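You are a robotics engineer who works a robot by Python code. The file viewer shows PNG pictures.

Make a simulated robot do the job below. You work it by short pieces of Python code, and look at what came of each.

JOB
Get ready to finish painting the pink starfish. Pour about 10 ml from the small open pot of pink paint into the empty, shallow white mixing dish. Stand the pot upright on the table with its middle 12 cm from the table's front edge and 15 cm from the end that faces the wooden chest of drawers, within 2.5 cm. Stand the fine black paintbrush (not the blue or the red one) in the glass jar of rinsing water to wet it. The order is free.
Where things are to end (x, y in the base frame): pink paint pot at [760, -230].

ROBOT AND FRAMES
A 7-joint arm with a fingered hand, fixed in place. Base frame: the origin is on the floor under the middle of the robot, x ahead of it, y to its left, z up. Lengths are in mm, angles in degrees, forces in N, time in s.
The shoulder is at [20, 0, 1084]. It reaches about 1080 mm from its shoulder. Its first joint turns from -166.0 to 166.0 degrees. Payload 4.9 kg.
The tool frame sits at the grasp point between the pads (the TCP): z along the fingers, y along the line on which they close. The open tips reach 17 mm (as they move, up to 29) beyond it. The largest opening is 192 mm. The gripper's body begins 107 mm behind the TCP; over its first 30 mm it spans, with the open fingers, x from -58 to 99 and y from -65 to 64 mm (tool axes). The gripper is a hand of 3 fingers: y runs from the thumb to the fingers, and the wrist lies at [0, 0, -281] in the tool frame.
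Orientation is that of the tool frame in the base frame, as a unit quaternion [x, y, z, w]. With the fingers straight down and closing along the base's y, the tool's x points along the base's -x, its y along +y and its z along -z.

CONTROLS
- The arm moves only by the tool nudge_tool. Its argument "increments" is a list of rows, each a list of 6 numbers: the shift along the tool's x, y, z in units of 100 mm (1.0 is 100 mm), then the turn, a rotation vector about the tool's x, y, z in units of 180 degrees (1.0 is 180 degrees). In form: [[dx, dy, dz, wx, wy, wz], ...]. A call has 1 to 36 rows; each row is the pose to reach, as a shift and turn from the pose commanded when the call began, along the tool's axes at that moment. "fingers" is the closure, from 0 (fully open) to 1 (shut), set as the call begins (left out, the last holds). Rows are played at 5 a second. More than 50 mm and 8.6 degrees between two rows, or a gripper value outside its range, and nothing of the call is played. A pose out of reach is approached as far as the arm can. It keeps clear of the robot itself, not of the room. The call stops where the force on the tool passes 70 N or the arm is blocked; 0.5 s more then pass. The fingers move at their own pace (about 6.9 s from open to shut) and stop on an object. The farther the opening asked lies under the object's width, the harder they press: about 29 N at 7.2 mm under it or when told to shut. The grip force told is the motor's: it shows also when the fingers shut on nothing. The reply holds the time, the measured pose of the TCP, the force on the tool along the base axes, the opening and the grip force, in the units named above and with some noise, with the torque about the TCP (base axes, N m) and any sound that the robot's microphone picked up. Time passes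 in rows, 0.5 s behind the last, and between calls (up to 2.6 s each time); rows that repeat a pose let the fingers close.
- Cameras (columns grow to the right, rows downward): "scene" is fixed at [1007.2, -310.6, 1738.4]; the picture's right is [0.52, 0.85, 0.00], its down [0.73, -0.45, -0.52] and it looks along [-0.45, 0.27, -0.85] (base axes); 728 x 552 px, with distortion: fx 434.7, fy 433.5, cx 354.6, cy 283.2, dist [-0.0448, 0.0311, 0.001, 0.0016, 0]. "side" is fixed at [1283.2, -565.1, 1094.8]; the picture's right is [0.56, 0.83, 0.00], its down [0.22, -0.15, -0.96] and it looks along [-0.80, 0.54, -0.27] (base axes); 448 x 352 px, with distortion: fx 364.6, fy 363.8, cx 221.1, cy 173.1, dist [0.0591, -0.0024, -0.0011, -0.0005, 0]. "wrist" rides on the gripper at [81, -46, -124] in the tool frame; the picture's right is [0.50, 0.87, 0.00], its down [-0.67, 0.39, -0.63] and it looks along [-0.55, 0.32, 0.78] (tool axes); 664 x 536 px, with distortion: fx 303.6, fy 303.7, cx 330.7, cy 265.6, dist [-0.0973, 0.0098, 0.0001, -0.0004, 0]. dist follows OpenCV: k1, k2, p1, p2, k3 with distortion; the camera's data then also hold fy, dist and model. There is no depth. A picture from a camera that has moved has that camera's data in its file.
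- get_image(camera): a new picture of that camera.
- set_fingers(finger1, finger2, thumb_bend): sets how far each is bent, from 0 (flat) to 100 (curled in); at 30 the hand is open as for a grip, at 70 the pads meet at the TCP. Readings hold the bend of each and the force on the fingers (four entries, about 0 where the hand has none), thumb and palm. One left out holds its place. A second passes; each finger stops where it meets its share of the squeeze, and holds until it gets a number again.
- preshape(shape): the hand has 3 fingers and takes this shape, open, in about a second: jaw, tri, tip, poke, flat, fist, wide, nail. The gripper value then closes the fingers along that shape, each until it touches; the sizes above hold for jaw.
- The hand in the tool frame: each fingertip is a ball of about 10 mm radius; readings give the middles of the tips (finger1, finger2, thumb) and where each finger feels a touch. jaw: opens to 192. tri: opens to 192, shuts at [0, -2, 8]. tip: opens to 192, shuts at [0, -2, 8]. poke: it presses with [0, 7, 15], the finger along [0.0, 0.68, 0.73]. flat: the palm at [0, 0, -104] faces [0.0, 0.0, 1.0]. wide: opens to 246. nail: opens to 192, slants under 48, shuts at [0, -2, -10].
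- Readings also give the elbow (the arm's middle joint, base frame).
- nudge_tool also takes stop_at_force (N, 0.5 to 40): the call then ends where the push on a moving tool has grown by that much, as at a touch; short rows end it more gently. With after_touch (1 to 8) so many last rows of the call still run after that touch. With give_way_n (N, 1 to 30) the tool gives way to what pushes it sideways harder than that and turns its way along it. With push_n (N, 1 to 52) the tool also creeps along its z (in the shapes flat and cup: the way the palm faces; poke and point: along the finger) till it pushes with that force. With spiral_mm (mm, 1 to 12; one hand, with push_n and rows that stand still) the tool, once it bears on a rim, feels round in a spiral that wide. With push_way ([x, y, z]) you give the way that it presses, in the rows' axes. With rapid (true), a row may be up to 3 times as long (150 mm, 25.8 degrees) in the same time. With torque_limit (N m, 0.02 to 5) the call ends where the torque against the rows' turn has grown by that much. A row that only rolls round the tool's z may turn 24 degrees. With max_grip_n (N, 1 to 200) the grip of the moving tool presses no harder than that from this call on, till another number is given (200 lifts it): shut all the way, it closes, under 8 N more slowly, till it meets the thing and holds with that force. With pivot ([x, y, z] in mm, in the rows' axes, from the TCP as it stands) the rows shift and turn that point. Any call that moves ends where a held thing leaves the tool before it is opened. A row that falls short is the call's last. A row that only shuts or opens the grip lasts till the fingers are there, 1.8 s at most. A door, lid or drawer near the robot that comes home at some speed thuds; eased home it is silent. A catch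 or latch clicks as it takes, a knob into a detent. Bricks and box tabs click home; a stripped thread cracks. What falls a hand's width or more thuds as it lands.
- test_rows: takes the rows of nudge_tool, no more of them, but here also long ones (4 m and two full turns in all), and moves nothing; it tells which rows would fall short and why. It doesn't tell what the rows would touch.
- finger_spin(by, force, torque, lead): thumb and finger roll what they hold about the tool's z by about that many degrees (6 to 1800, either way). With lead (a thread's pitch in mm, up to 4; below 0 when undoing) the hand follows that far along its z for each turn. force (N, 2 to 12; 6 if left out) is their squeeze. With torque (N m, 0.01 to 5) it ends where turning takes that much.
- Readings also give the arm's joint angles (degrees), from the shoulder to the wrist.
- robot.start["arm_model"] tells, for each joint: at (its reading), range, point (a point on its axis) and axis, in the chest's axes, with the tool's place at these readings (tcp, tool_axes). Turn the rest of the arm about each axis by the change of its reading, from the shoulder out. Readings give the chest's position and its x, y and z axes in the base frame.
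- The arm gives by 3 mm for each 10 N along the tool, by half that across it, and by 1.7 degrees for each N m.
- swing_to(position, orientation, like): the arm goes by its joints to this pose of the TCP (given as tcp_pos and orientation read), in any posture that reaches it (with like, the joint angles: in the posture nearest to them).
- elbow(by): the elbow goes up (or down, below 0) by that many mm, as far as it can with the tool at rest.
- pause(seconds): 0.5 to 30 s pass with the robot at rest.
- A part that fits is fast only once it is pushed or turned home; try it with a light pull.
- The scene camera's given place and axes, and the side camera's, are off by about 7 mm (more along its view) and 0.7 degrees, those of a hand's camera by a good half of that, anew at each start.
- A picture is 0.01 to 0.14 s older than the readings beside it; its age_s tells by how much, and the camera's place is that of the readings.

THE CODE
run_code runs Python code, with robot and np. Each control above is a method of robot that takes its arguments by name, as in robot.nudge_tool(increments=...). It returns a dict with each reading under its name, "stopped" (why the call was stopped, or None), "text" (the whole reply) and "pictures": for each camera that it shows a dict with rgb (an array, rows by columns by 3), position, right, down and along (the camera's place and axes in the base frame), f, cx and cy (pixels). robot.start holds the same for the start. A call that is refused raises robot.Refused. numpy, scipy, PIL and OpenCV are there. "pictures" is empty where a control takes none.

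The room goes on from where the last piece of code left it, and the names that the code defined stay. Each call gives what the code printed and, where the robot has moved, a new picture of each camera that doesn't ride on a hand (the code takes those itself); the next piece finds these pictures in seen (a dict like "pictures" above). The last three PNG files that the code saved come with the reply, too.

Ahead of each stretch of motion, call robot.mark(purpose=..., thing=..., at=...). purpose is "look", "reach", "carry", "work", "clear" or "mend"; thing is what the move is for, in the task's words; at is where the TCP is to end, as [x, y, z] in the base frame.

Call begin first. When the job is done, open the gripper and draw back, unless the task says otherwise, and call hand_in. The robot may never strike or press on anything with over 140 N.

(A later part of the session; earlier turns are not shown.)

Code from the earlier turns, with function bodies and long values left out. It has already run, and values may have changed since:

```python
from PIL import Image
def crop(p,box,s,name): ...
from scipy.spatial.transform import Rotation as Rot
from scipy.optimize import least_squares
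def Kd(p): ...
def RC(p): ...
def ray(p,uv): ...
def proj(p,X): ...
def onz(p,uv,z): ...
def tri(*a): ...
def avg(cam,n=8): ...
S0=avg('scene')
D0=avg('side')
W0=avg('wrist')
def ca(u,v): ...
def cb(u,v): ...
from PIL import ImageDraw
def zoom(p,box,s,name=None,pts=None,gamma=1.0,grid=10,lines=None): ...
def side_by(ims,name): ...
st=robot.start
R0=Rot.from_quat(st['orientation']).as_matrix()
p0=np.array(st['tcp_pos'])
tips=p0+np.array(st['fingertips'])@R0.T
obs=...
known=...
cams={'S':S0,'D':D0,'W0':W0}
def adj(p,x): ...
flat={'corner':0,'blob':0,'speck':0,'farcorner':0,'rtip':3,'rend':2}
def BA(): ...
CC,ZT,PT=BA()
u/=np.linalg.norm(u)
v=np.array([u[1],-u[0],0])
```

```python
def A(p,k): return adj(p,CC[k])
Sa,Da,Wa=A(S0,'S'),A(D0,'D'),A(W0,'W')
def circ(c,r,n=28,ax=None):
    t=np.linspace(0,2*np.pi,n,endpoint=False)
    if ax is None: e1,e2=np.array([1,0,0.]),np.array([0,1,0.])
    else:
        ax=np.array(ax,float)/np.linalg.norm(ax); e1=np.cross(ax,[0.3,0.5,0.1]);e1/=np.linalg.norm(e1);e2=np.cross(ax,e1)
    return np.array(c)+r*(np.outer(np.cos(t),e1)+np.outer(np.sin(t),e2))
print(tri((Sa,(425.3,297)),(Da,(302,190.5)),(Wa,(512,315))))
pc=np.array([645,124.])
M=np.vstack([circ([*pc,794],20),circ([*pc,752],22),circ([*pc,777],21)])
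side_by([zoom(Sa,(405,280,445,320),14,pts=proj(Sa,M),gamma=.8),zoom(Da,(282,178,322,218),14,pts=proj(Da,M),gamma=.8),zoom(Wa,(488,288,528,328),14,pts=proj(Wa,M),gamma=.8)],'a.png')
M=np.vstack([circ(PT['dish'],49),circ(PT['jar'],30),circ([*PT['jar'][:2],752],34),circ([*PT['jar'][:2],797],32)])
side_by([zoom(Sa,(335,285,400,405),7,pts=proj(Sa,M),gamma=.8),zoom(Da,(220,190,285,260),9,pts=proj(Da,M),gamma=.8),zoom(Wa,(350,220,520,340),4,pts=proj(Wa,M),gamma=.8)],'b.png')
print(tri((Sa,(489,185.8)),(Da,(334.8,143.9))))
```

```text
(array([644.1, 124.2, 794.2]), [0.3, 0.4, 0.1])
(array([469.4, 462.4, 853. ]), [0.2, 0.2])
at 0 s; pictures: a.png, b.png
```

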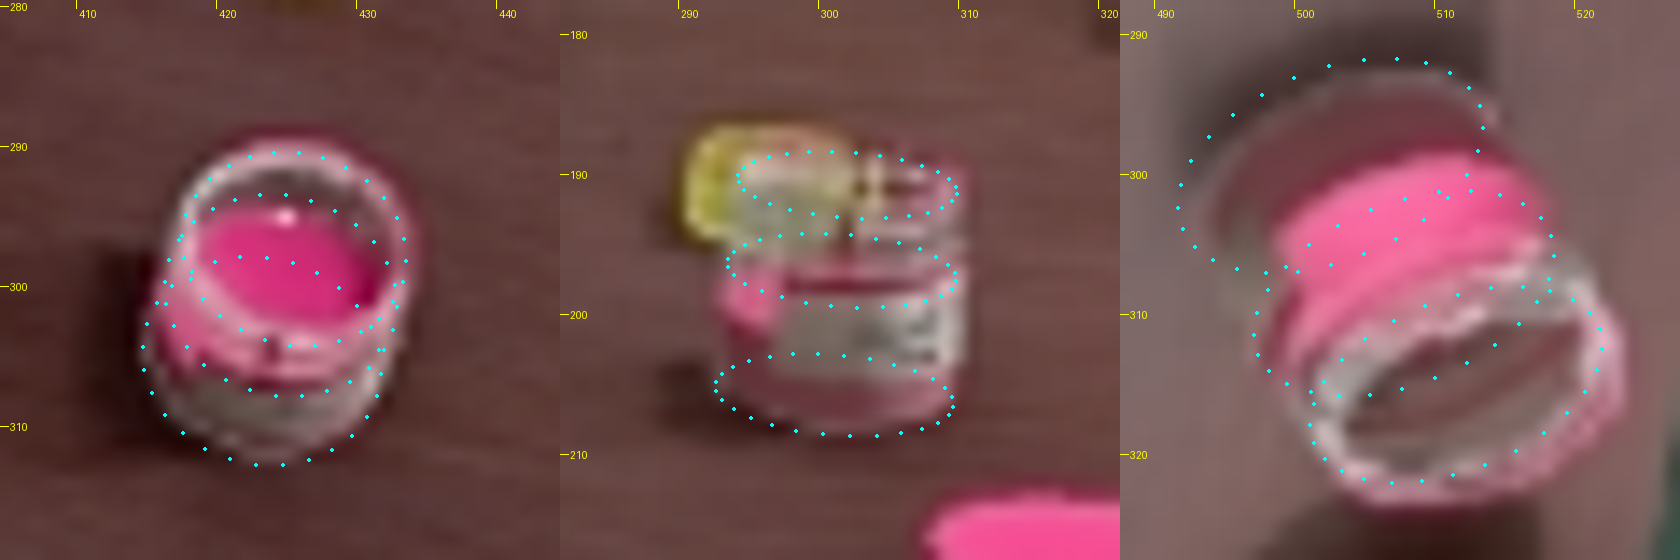

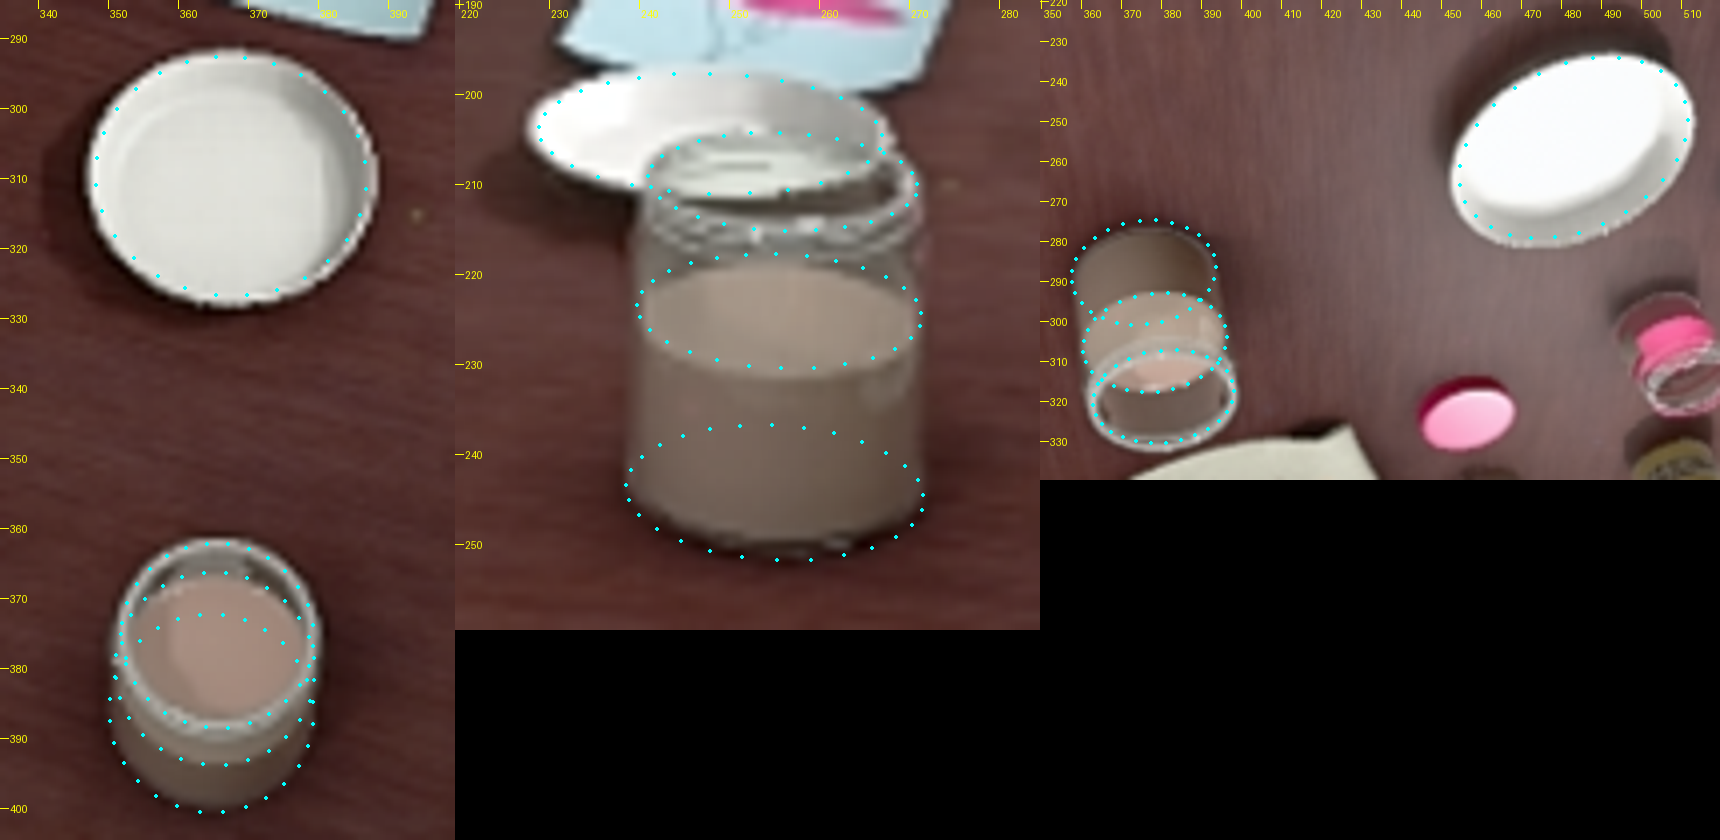

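```python
from scipy.interpolate import CubicSpline
from scipy.spatial.transform import Slerp, RotationSpline
Rdown=np.diag([-1.,1,-1])
def Rz(a): return Rot.from_euler('z',a,degrees=True).as_matrix()
def Rax(ax,a): ax=np.array(ax,float); return Rot.from_rotvec(ax/np.linalg.norm(ax)*np.radians(a)).as_matrix()
cmd={'p':np.array([529.9,-347.0,1046.2]),'R':Rot.from_quat([-0.001,1,0,0]).as_matrix()}
def rows_of(poses):
    return [list(map(float,np.r_[cmd['R'].T@(np.array(p)-cmd['p'])/100,Rot.from_matrix(cmd['R'].T@R).as_rotvec()/np.pi])) for p,R in poses]
def steps(poses):
    q=[(cmd['p'],cmd['R'])]+list(poses)
    return max(np.linalg.norm(b[0]-a[0]) for a,b in zip(q,q[1:])),max(np.degrees(Rot.from_matrix(a[1].T@b[1]).magnitude()) for a,b in zip(q,q[1:]))
last=None
def go(poses,**kw):
    global last
    print('rows',len(poses),'max step',np.round(steps(poses),1))
    r=robot.nudge_tool(increments=rows_of(poses),**kw); last=r
    if r['stopped'] is None: cmd['p'],cmd['R']=np.array(poses[-1][0],float),poses[-1][1]
    else: cmd['p'],cmd['R']=np.array(r['tcp_pos']),Rot.from_quat(r['orientation']).as_matrix()
    print(r['text'])
    print('err',np.array(r['tcp_pos'])-cmd['p'],np.degrees((Rot.from_quat(r['orientation'])*Rot.from_matrix(cmd['R']).inv()).as_rotvec()))
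    return r
def ease(n,a=.3):
    t=np.linspace(0,1,2001); v=np.minimum(1,np.minimum(t,1-t)/a); v=.5-.5*np.cos(np.pi*v)*1.0; v=.5*v+.5*np.minimum(1,np.minimum(t,1-t)/a)
    s=np.cumsum(v); s=(s-s[0])/(s[-1]-s[0]); return np.interp(np.arange(1,n+1)/n,t,s)
def bez(P,s):
    P=np.array(P,float)
    def ev(t):
        Q=P.copy()
        while len(Q)>1: Q=Q[:-1]*(1-t)+Q[1:]*t
        return Q[0]
    T=np.linspace(0,1,300); X=np.array([ev(t) for t in T]); L=np.r_[0,np.cumsum(np.linalg.norm(np.diff(X,axis=0),axis=1))]
    if L[-1]<1e-6: return np.array([P[0]]*len(s))
    return np.array([ev(t) for t in np.interp(np.array(s)*L[-1],L,T)])
def path(ctrl,R1,n,start=None,rs=(0,1),a=.3):
    p,R=start or (cmd['p'],cmd['R']); s=ease(n,a); X=bez([p]+list(ctrl),s)
    sl=Slerp([0,1],Rot.from_matrix([R,R1])); u=np.clip((s-rs[0])/(rs[1]-rs[0]),0,1)
    return [(x,sl(t).as_matrix()) for x,t in zip(X,u)]
PSI=-95; Rg=Rz(PSI)@Rdown
pd=np.array([np.cos(np.radians(-30+PSI)),np.sin(np.radians(-30+PSI)),0]); tax=np.cross([0,0,1],pd)
d=np.array([-.51,.23,.83]);d/=np.linalg.norm(d);h=np.cross(d,[0,0,1]);h/=np.linalg.norm(h);n_=np.cross(d,h);print(h*100,n_*100)
def Rpick(phi):
    z=np.cos(np.radians(phi))*h+np.sin(np.radians(phi))*n_; return np.c_[d,np.cross(z,d),z]
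def Rjar(az,al,roll=0):
    a,l=np.radians([az,al]); z=np.array([np.cos(a)*np.cos(l),np.sin(a)*np.cos(l),-np.sin(l)]); x=np.array([-np.cos(a)*np.sin(l),-np.sin(a)*np.sin(l),-np.cos(l)])
    return np.c_[x,np.cross(z,x),z]@Rz(roll)
seq=[([644.5,124,860],Rg),([644.5,124,785],Rg),([600,10,815],Rax(tax,30)@Rg),([600,10,805],Rax(tax,65)@Rg),([620,-30,860],Rg),([758,-230,870],Rg),([758,-230,785],Rg),([758,-230,900],Rg)]
print(robot.test_rows(increments=rows_of(seq)))
am=st['arm_model']; CH=np.array(st['chest position'])
def FK(q):
    R=np.eye(3);t=np.zeros(3);pts=[]
    for i in range(7):
        P=np.array(am['point'][i]); pts.append(R@P+t+CH)
        Ri=Rax(am['axis'][i],q[i]-am['at'][i]); t=t+R@(P-Ri@P); R=R@Ri
    return R@np.array(am['tcp'])+t+CH,R@np.array(am['tool_axes']).T,np.array(pts)
lo,hi=np.array(am['range']).T
def IK(p,R,q0):
    def f(q):
        a,b,_=FK(q); return np.r_[a-p,Rot.from_matrix(b@R.T).as_rotvec()*300,(q-q0)*.03]
    s=least_squares(f,np.clip(q0,lo+.01,hi-.01),bounds=(lo,hi)); return s.x,np.linalg.norm(s.fun[:6])
for n,a,b in [('plat',(350,134),(221,125)),('plat2',(254,177),(143,137)),('box',(571,138),(388,112)),('fan',(559,65),(363,88))]: print(n,*tri((Sa,a),(Da,b)))
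print('lamp',onz(Sa,(576,375),775),'cap',onz(Sa,(426.5,271),765),'orange',onz(Sa,(481,230),797))
```

```text
[41.1 91.2 -0. ] [-75.6  34.1 -55.9]
{'stopped': None, 'text': 'every row is in reach\nfingertips at the last pose, as now bent (base frame): [[819.0, -144.0, 891.0], [802.0, -326.0, 891.0], [652.0, -221.0, 891.0]]', 'every row is in reach': '', 'fingertips at the last pose, as now bent (base frame)': [[819.0, -144.0, 891.0], [802.0, -326.0, 891.0], [652.0, -221.0, 891.0]], 'pictures': {}}
plat [134.8 212.5 900.5] [1.9, 1.9]
plat2 [128.9 -95.1 883.3] [2.3, 2.3]
box [506.9 690.5 950. ] [1.0, 1.0]
fan [ 315.8  799.7 1025.1] [2.6, 2.6]
lamp [988.6 309.8 775. ] cap [569.5 187.6 765. ] orange [552.3 381.2 797. ]
at 0 s; pictures: scene, side
```

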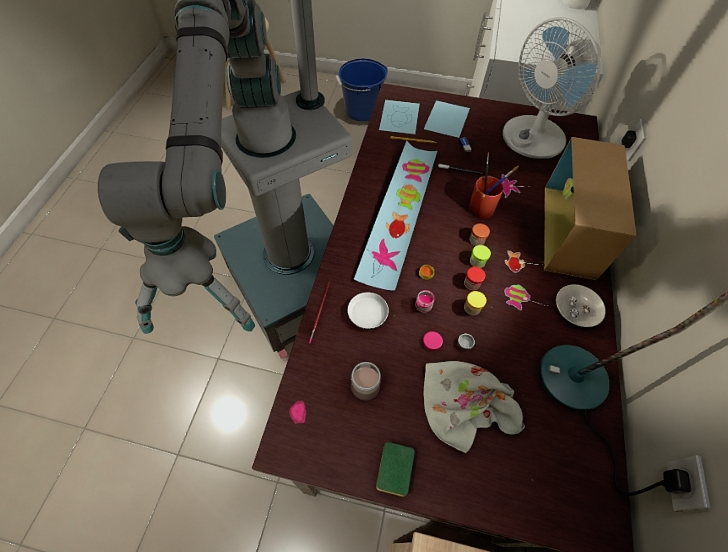

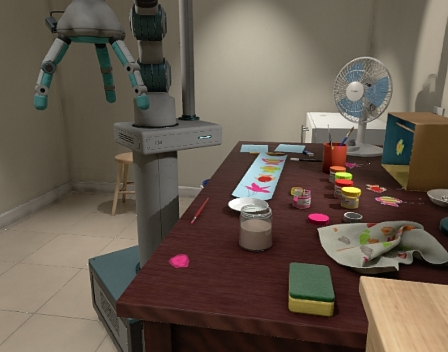

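```python
def follow(seq,q,start,verbose=True):
    p,R=start; out=[]
    for p1,R1 in seq:
        sl=Slerp([0,1],Rot.from_matrix([R,R1])); emax=0; Q=[]
        for t in np.linspace(0,1,16)[1:]:
            q,e=IK(np.array(p)*(1-t)+np.array(p1)*t,sl(t).as_matrix(),q); emax=max(emax,e);Q.append(q)
        if verbose: print(np.array(p1),'q',q,'err',round(emax,1),'elbow',FK(q)[2][3],'wrist',FK(q)[2][5],'min|q6|',np.abs(np.array(Q)[:,5]).min().round())
        p,R=p1,R1
    return q
q=follow(seq,np.array(am['at']),(cmd['p'],cmd['R']))
for phi in(20,40,60):
    print('phi',phi)
    q2=follow([([428,484,880],Rpick(phi)),([380,500,1010],Rpick(phi))],q,seq[-1])
for az in (-20,10,40,70):
    for s in(-1,1):
        qq,e=IK(np.array([749,-119,850]),Rjar(az,25),np.array([20,30,10,100,s*40,20,s*90.])); print(az,qq,round(e,1),FK(qq)[2][5])
```

```text
[644.5 124.  860. ] q [-17.4  32.7  13.5  76.1  -0.   57.6  22.4] err 0.0 elbow [ 264.6   76.4 1333.5] wrist [ 644.6  124.  1141.2] min|q6| 58.0
[644.5 124.  785. ] q [-17.4  38.   16.1  75.1  -0.   50.8  22.4] err 0.0 elbow [ 288.7   83.9 1301.5] wrist [ 644.6  124.  1066.2] min|q6| 51.0
[600  10 815] q [  6.4  18.9  24.9  90.6  44.2  39.  -34.9] err 0.0 elbow [ 231.5  -23.8 1359.1] wrist [ 519.4 -105.2 1058.5] min|q6| 37.0
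[600  10 805] q [ 23.8  27.5  36.8  81.5  84.1  63.3 -81.9] err 0.0 elbow [ 261.6 -106.5 1288.2] wrist [ 453.9 -198.8  923.9] min|q6| 40.0
[620 -30 860] q [-3.7 25.2 18.2 82.  -0.  54.6  8.7] err 0.0 elbow [ 250.1   14.6 1352.8] wrist [ 620.1  -30.  1141.2] min|q6| 42.0
[ 758 -230  870] q [12.2 67.  -0.1 33.8 -0.  79.3 -7.2] err 0.0 elbow [ 360.8  -74.  1190.4] wrist [ 758.1 -230.  1151.2] min|q6| 56.0
[ 758 -230  785] q [12.2 71.3  2.3 33.9 -0.  72.4 -7.2] err 0.0 elbow [ 368.4  -75.7 1155.5] wrist [ 758.1 -230.  1066.2] min|q6| 72.0
[ 758 -230  900] q [12.2 66.7 -1.7 32.4 -0.  82.5 -7.2] err 0.0 elbow [ 359.4  -73.7 1196.8] wrist [ 758.1 -230.  1181.2] min|q6| 73.0
phi 20
[428 484 880] q [-25.7  20.7  38.6  91.4 114.5  64.6 -95.4] err 0.0 elbow [ 236.5  103.9 1312.2] wrist [392.1 210.3 933.8] min|q6| 52.0
[ 380  500 1010] q [-31.    0.8  32.1 105.9 113.5  56.9 -84.4] err 0.0 elbow [ 135.4   69.  1396. ] wrist [ 344.1  226.3 1063.8] min|q6| 57.0
phi 40
[428 484 880] q [-26.7  27.8  26.7  84.7  87.5  63.8 -72.8] err 0.0 elbow [ 247.7  114.3 1318. ] wrist [476.2 226.  981. ] min|q6| 60.0
[ 380  500 1010] q [-31.4  10.2  22.   96.2  85.1  61.1 -60.5] err 0.0 elbow [ 158.5   84.2 1395. ] wrist [ 428.2  242.  1111. ] min|q6| 61.0
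phi 60
[428 484 880] q [-29.7  38.1  17.7  72.7  66.   73.3 -53.8] err 0.0 elbow [ 266.6  140.5 1296.1] wrist [ 554.4  272.9 1016.1] min|q6| 70.0
[ 380  500 1010] q [-33.6  22.2  14.8  82.4  65.4  74.1 -43.9] err 0.0 elbow [ 194.4  115.6 1372.9] wrist [ 506.4  288.9 1146.1] min|q6| 73.0
-20 [  -2.8   35.6   11.3  101.2   35.8  -36.8 -110. ] 0.0 [509.5 -31.8 968.9]
-20 [ 16.8 -10.1  95.   45.7 164.   14.1 106.9] 39.2 [503.9 -77.6 981. ]
10 [ 12.1  31.7  19.2 104.8 -30.  -43.  -76.9] 0.0 [ 498.  -163.2  968.9]
10 [ 23.4  35.1  14.8  94.  126.   38.1 121.6] 0.0 [ 498.  -163.2  968.9]
40 [ 27.2  45.9   9.5  94.9 -83.5 -57.2 -57. ] 0.0 [ 553.7 -282.7  968.9]
40 [ 27.3  50.4   4.4  77.3  84.6  57.1 144.6] 0.0 [ 553.7 -282.7  968.9]
70 [  31.5   69.9   -0.9   62.9 -116.1  -81.5  -42.5] 0.1 [ 661.7 -358.4  968.9]
70 [ 26.9  74.6  -5.1  44.4  64.4  85.9 155.5] 0.1 [ 661.7 -358.4  968.9]
at 0 s; pictures: none, as the robot has not moved
```

```python
robot.mark(purpose='reach',thing='small open pot of pink paint',at=[644.5,124.3,786])
r=go(path([[620,20,1010],[644.5,124.3,940],[644.5,124.3,840]],Rg,20,rs=(0,.9)),fingers=0.60)
W1=avg('wrist');S1=avg('scene',4);D1=avg('side',4)
W1a=A(W1,'W')
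pc=np.array([644.5,124.3])
M=np.vstack([circ([*pc,794],20),circ([*pc,752],22),circ(PT['dish'],50),circ(PT['pinklid'],23)])
zoom(W1a,(0,0,664,536),2,'w.png',pts=proj(W1a,M),grid=50)
```

```text
rows 20 max step [40.4  7.5]
time: 4.5
tcp_pos: [645.3, 122.7, 839.6]
orientation: [0.738, 0.675, 0.0, -0.001]
force: [0.5, -0.1, 0.2]
wrist_torque: [0.02, -0.03, -0.01]
finger_gap: 76.8
finger_force: 0.1
shape: jaw
bend: [54.0, 54.0, 54.0]
finger forces: [0.0, 0.0, 0.0, 0.0, 0.1, 0.0]
fingertips: [[41.3, 24.3, 7.4], [-40.8, 24.1, 7.7], [0.9, -48.5, 7.6]]
joint angles: [-17.2, 33.2, 15.9, 74.8, 0.2, 56.1, 22.2]
elbow: [270.5, 76.5, 1323.8]
joints allow a turn about the tool's z of: [150.0, -190.0]
chest position: [0.5, 0.0, 1084.7]
chest axes: [[1.0, 0.0004, -0.0001], [-0.0004, 1.0, -0.0001], [0.0001, 0.0001, 1.0]]
err [ 0.8 -1.6 -0.4] [ 0.1  0.1 -0.1]
at 4 s; pictures: scene, side, w.png
```

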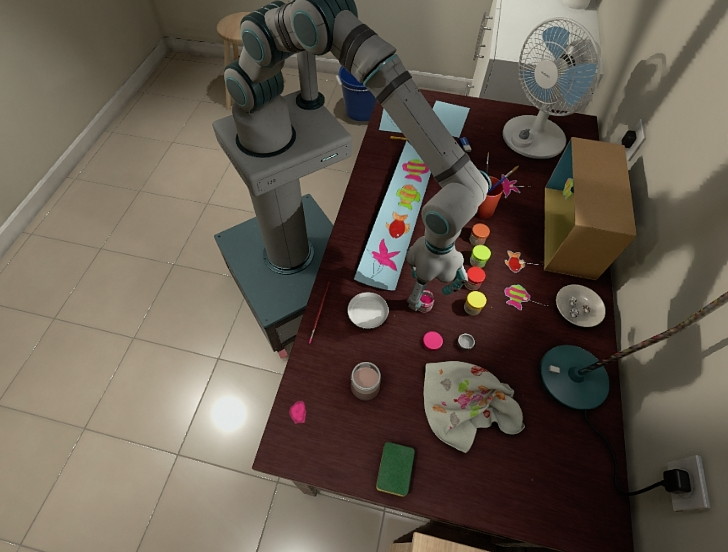

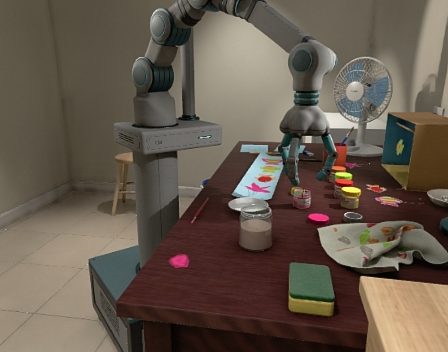

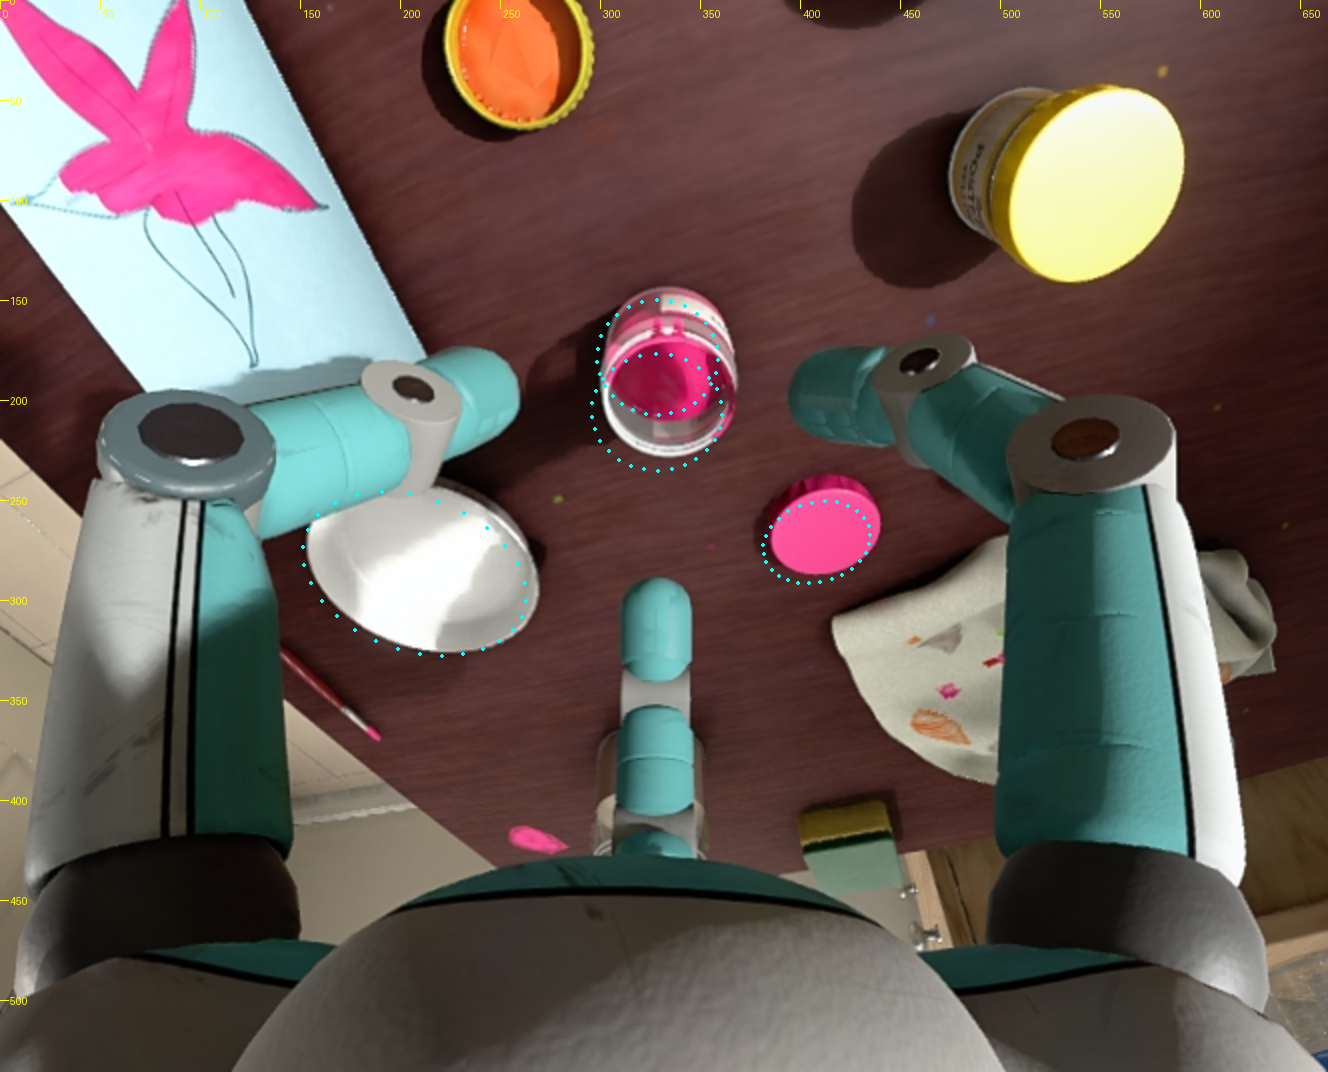

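```python
r1=last
def pose(r): return np.array(r['tcp_pos']),Rot.from_quat(r['orientation']).as_matrix()
def tipsb(r): p,R=pose(r); return p+np.array(r['fingertips'])@R.T
t1=tipsb(r1)
zoom(W1,(285,130,385,240),10,'a.png')
side_by([zoom(A(S1,'S'),(395,260,480,325),9,pts=proj(Sa,t1),gamma=.8),zoom(A(D1,'D'),(270,125,350,215),9,pts=proj(Da,t1),gamma=.8)],'b.png')
def balls(p,T,r=9.7): return np.vstack([circ(t,r,24,ax=t-p['position']) for t in T])
zoom(W1,(190,140,470,350),5,'c.png',pts=proj(W1,balls(W1,t1)))
print({k:v for k,v in W1.items() if k!='rgb'})
```

```text
{'position': array([605.4, 207. , 962.4]), 'right': array([ 0.9,  0.4, -0. ]), 'down': array([ 0.3, -0.7,  0.6]), 'along': array([ 0.3, -0.6, -0.8]), 'f': 303.6, 'cx': 330.7, 'cy': 265.6, 'fy': 303.7, 'dist': array([-0.1,  0. ,  0. , -0. ,  0. ]), 'model': 'radial', 'age_s': 0.042}
at 4 s; pictures: a.png, b.png, c.png
```

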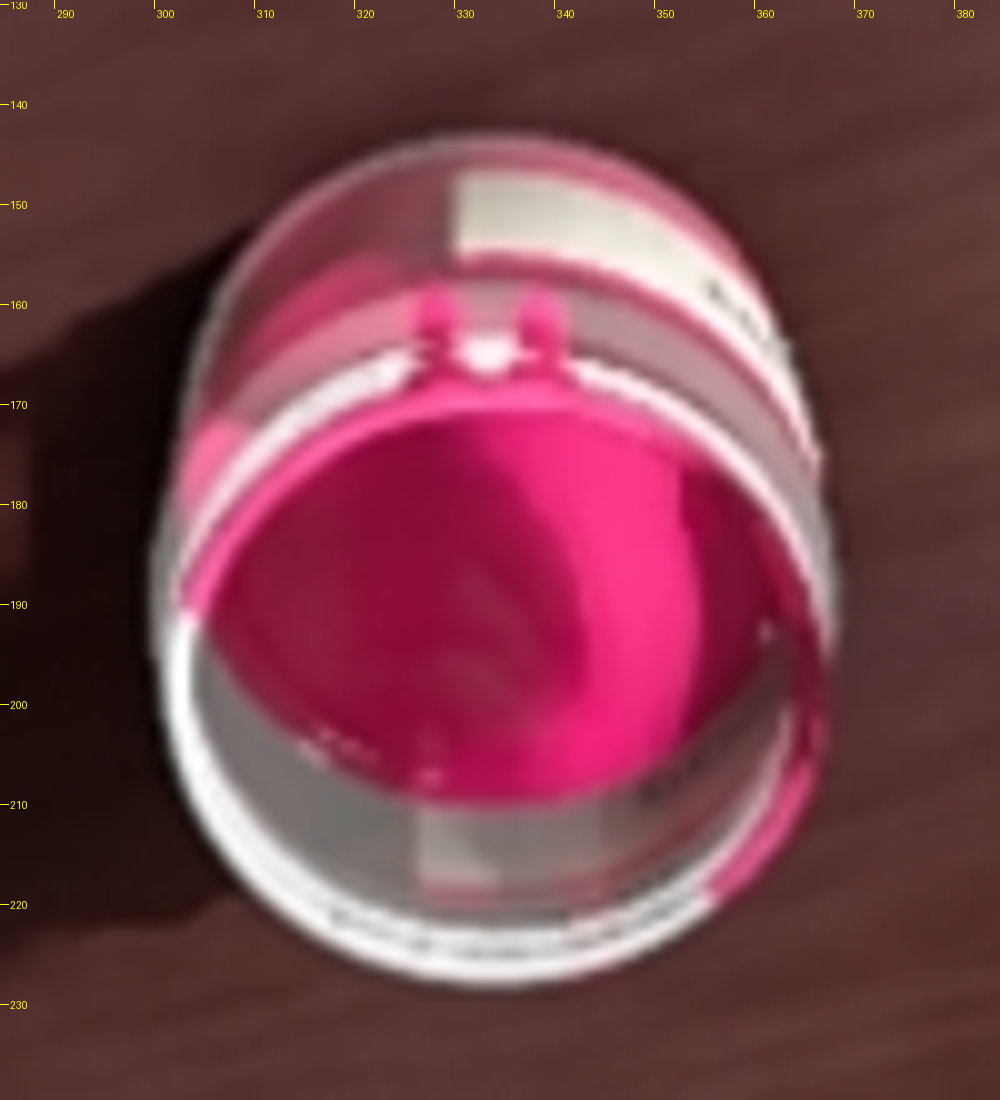

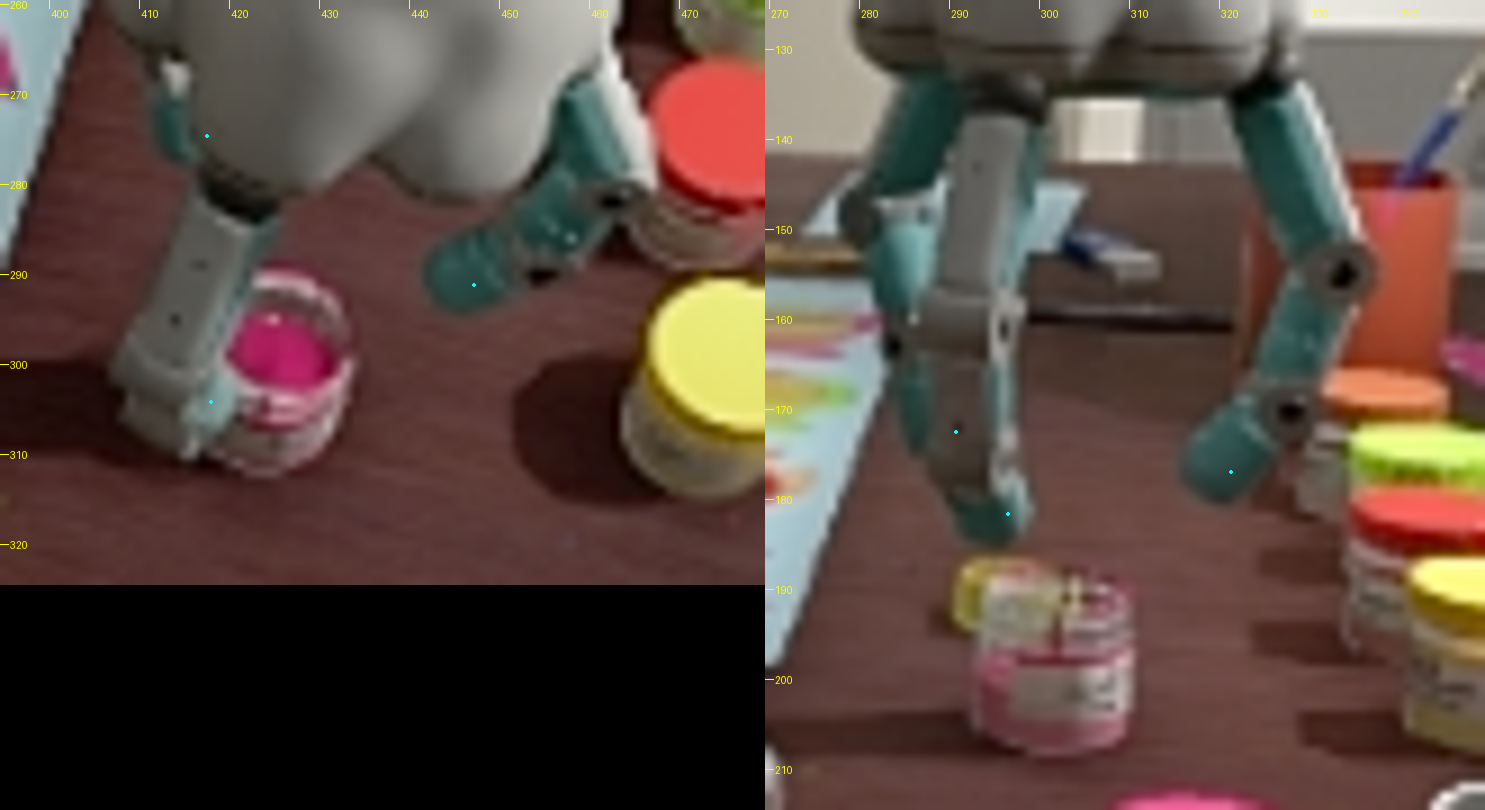

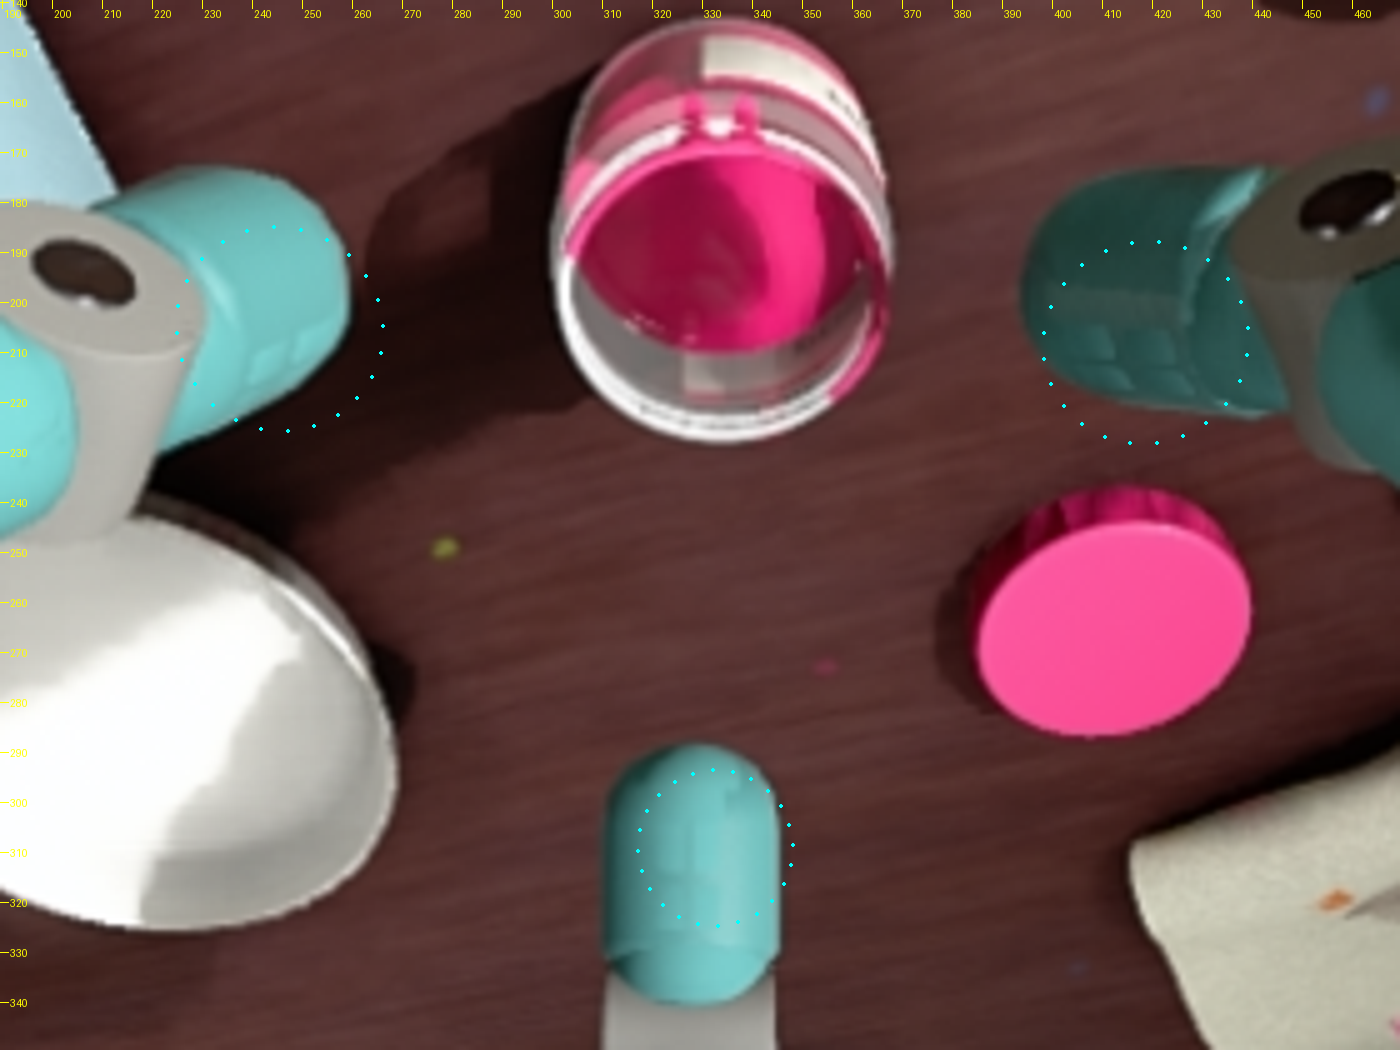

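```python
cams['W1']=W1
obs['pinklid']['W1']=(412.2,265.8);obs['speck']['W1']=(278.7,249);obs['rtip']['W1']=(190,369.5);obs['yellow']['W1']=(548,92.8);obs['blob']['W1']=(268.5,419.5)
obs['bluespeck']={'S':(457.7,319.3),'W0':(489,330),'W1':(465,159.8)};obs['speck2']={'S':(491.2,306.9),'W1':(581,35.3)}
obs['pot']={'S':(425.3,297),'D':(302,190.5),'W0':(512,315),'W1':(334,196.8)}
obs['cloth']={'S':ca(584,937),'D':cb(629,474),'W0':(427.5,326),'W1':(415.8,309.5)}
flat['bluespeck']=0;flat['speck2']=0
known+=[('S',t1[0],(446.2,290)),('D',t1[0],(319.8,176.2)),('D',t1[1],(294.8,181)),('W1',t1[2],(238.5,196.5)),('W1',t1[0],(415,199)),('W1',t1[1],(327.7,304.5))]
CC,ZT,PT=BA()
for n in PT: print(n,PT[n],{k:(proj(adj(cams[k],CC[k[0]]),PT[n])[0]-uv).round(1).tolist() for k,uv in obs[n].items()})
for k,P_,uv in known: print(k,(proj(adj(cams[k],CC[k[0]]),P_)[0]-uv))
Sa,Da,Wa,W1a=A(S0,'S'),A(D0,'D'),A(W0,'W'),A(W1,'W')
pc=PT['pot'][:2];zt=PT['pot'][2]
M=np.vstack([circ([*pc,zt],20),circ([*pc,zt],18.5),circ([*pc,ZT+1],22),circ([*pc,ZT+25],20.3)])
side_by([zoom(W1a,(285,130,385,240),9,pts=proj(W1a,M)),zoom(A(D1,'D'),(285,180,320,215),22,pts=proj(Da,M))],'a.png')
```

```text
cost 16.488661853465242 zt 750.2682226020024
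S [1.22, -1.49, -7.84, 0.28, -0.24, 0.29]
D [-2.51, -2.63, -3.54, 0.16, -0.28, -0.1]
W [2.74, 4.26, 3.24, -0.24, 0.01, 0.14]
pinklid [742.3  85.5 759.9] {'S': [-0.1, 0.0], 'D': [0.0, -0.1], 'W0': [0.1, -0.8], 'W1': [0.3, 0.0]}
yellow [719.6 232.6 795.5] {'S': [-0.0, 0.1], 'D': [0.2, -0.2], 'W1': [-0.1, -0.1]}
red [660.5 280.1 795.2] {'S': [0.0, 0.0], 'D': [-0.1, 0.0]}
greycap [788.3 152.1 765.3] {'S': [-0.0, 0.0], 'D': [0.1, -0.1], 'W0': [-0.0, -0.3]}
dish [589.4  -7.5 764.7] {'S': [-0.1, -0.3], 'D': [0.0, 0.2], 'W0': [-0.4, 0.3]}
jar [ 751.9 -117.8  826.5] {'S': [-0.0, -0.1], 'D': [-0.1, 0.2], 'W0': [0.2, 0.7]}
rtip [ 589.4 -177.8  753.4] {'S': [-0.1, 0.2], 'D': [0.0, -0.0], 'W0': [0.1, 0.1], 'W1': [-0.1, -0.4]}
rend [459.1 -47.2 752.5] {'S': [0.1, 0.0], 'D': [0.1, 0.2], 'W0': [-0.0, -0.6]}
corner [ 779.1 -421.3  749.9] {'S': [-0.0, 0.2], 'D': [-0.1, -0.3], 'W0': [0.3, 0.4]}
blob [ 724.3 -280.8  750.2] {'S': [0.1, 0.1], 'D': [0.4, -0.0], 'W0': [-0.2, -0.8], 'W1': [-0.7, 0.8]}
btip [405.6 502.5 910.1] {'S': [0.2, 0.0], 'D': [-0.3, -0.0]}
bfer [423.  491.7 883.1] {'S': [0.2, 0.0], 'D': [-0.3, -0.0]}
bluetip [489.  538.5 908.7] {'S': [-0.1, -0.0], 'D': [0.2, -0.0]}
cupspot [487.1 436.5 844. ] {'S': [0.1, 0.0], 'D': [-0.1, -0.0]}
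speck [633.1  46.4 750.3] {'S': [0.1, 0.1], 'D': [0.1, 0.0], 'W1': [-0.3, 0.0]}
farcorner [-191.1  559.1  750.2] {'S': [-0.3, -0.0], 'D': [0.6, -0.1]}
bluespeck [727.8 178.1 750.4] {'S': [-0.1, 0.2], 'W0': [0.1, -0.2], 'W1': [0.0, -0.1]}
speck2 [744.1 276.3 750.2] {'S': [-0.1, -0.1], 'W1': [0.1, 0.1]}
pot [646.8 128.5 791.3] {'S': [0.3, -0.1], 'D': [-0.0, 0.2], 'W0': [0.3, -0.2], 'W1': [-0.1, 0.2]}
cloth [780.9  37.4 755.9] {'S': [0.2, -1.2], 'D': [0.0, 0.4], 'W0': [-0.3, -0.6], 'W1': [0.1, 0.6]}
S [ 0.3 -0.1]
S [-1.  -0.8]
D [0.2 0.2]
D [-0.7 -0.8]
D [-0.5 -0.3]
S [-0.8  0.6]
D [-0.3  0. ]
D [ 0.  -0.1]
W1 [ 0.1 -0.1]
W1 [-0.2  0.5]
W1 [ 0.6 -0.3]
at 4 s; pictures: a.png
```

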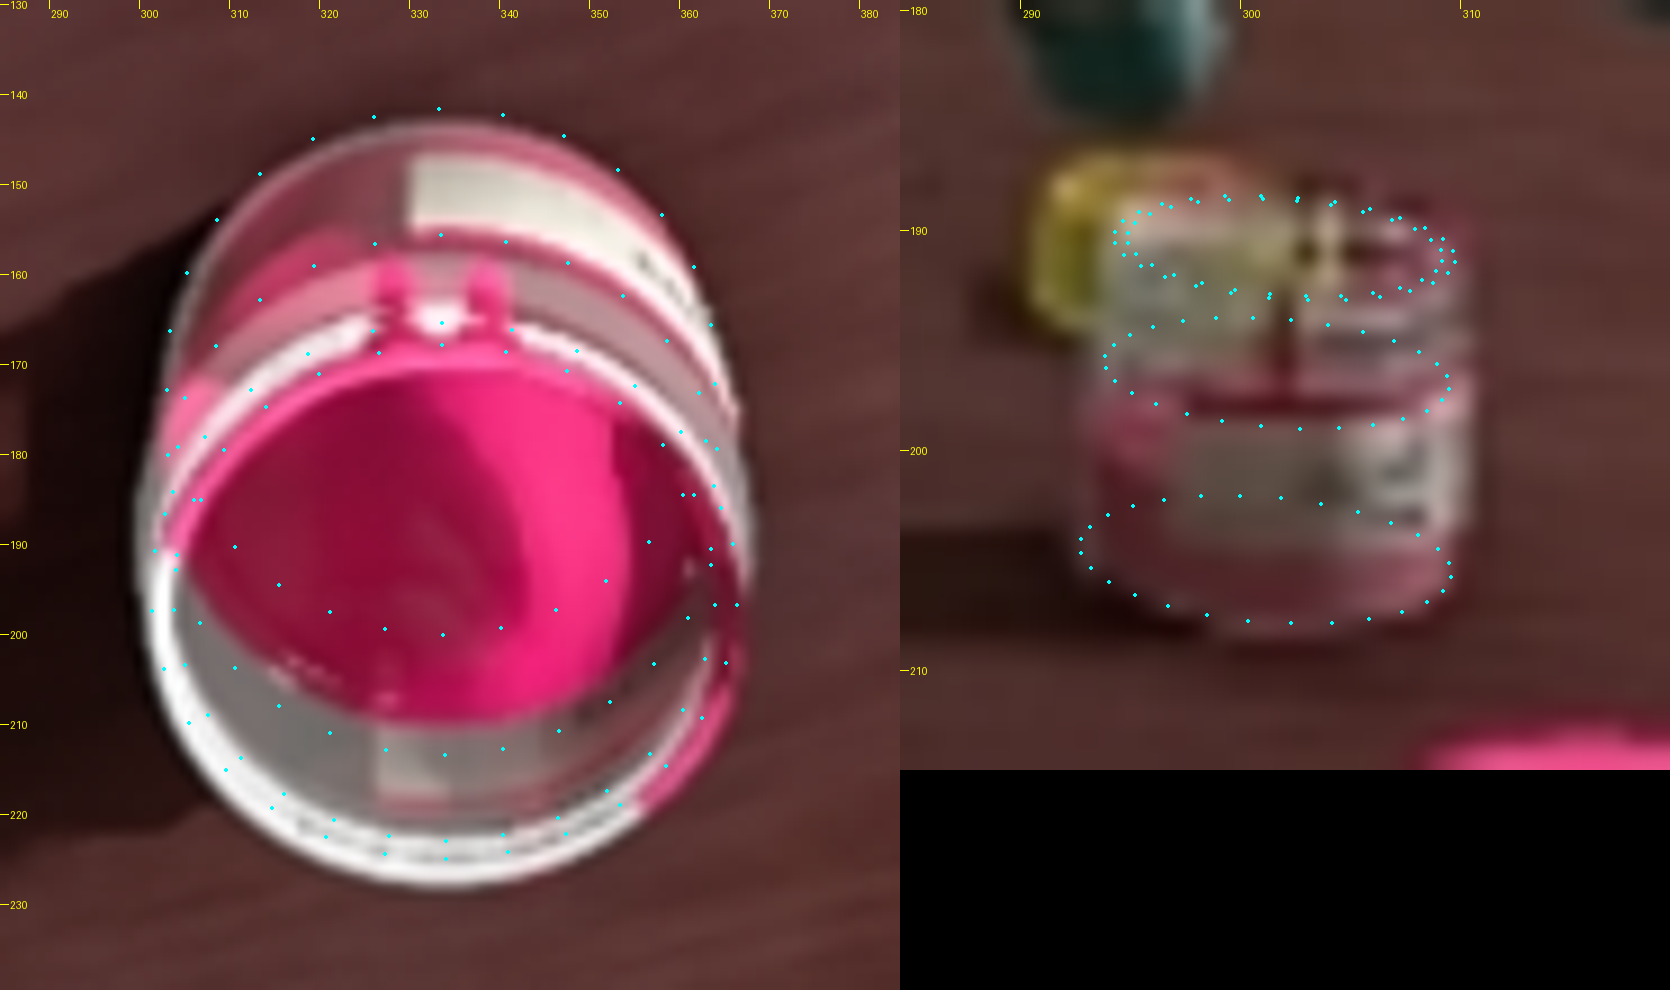

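```python
cmd['p']=cmd['p']+[0.9,-0.7,0]; cmd['R']=Rz(-0.115)@cmd['R']
robot.mark(purpose='reach',thing='small open pot of pink paint',at=[646.8,128.5,777.5])
r=go(path([[646.8,128.5,815],[646.8,128.5,777.5]],Rg,7),fingers=0.69)
r2=r;W2=avg('wrist');W2a=A(W2,'W')
if r['stopped'] is None and max(r['finger forces'])<1:
    r=go([(cmd['p'],cmd['R'])]*2,fingers=1.0,max_grip_n=12)
    r3=r;W3=avg('wrist');W3a=A(W3,'W');D3=avg('side')
    side_by([zoom(W2a,(230,190,430,380),4.5,pts=proj(W2a,M)),zoom(W3a,(230,190,430,380),4.5,pts=proj(W3a,M))],'a.png')
    zoom(D3,(265,150,345,230),10,'b.png')
```

```text
rows 7 max step [12.8  0. ]
time: 6.3
tcp_pos: [645.8, 129.3, 776.7]
orientation: [0.738, 0.675, 0.0, -0.001]
force: [-0.5, 0.3, -0.5]
wrist_torque: [0.02, 0.05, 0.04]
finger_gap: 58.1
finger_force: 0.1
shape: jaw
bend: [58.0, 58.0, 58.0]
finger forces: [0.1, 0.1, 0.0, 0.1, 0.0, 0.0]
fingertips: [[34.4, 20.3, 8.1], [-34.5, 20.0, 7.8], [0.1, -38.9, 8.2]]
joint angles: [-17.7, 38.1, 18.0, 73.2, 0.2, 50.8, 22.7]
elbow: [289.5, 85.4, 1291.4]
joints allow a turn about the tool's z of: [150.0, -190.0]
chest position: [0.5, 0.0, 1084.7]
chest axes: [[1.0, 0.0004, -0.0001], [-0.0004, 1.0, -0.0001], [0.0001, 0.0001, 1.0]]
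err [-1.   0.8 -0.8] [ 0.1  0.1 -0.1]
rows 2 max step [0. 0.]
time: 8.1
tcp_pos: [645.8, 129.3, 776.3]
orientation: [0.738, 0.675, 0.0, -0.001]
force: [-0.5, 0.5, 0.0]
mean force: [-0.11, 0.13, 0.36]
wrist_torque: [-0.01, 0.0, 0.0]
finger_gap: 36.9
finger_force: 11.8
shape: jaw
bend: [63.0, 63.0, 62.0]
finger forces: [11.0, 10.8, 0.1, 0.0, 11.0, 0.0]
fingertips: [[24.3, 14.3, 8.4], [-23.0, 14.0, 6.9], [0.0, -28.5, 7.2]]
touch: [[17.9, 9.9, 7.7], [-18.1, 9.0, 7.1], [-0.7, -21.0, 7.8]]
joint angles: [-17.7, 38.1, 18.0, 73.2, 0.2, 50.7, 22.7]
elbow: [293.5, 84.2, 1291.4]
joints allow a turn about the tool's z of: [150.0, -190.0]
chest position: [0.5, 0.0, 1084.7]
chest axes: [[1.0, 0.0004, -0.0001], [-0.0004, 1.0, -0.0001], [0.0001, 0.0001, 1.0]]
err [-1.   0.8 -1.2] [ 0.1  0.1 -0.1]
at 8 s; pictures: scene, side, a.png, b.png
```

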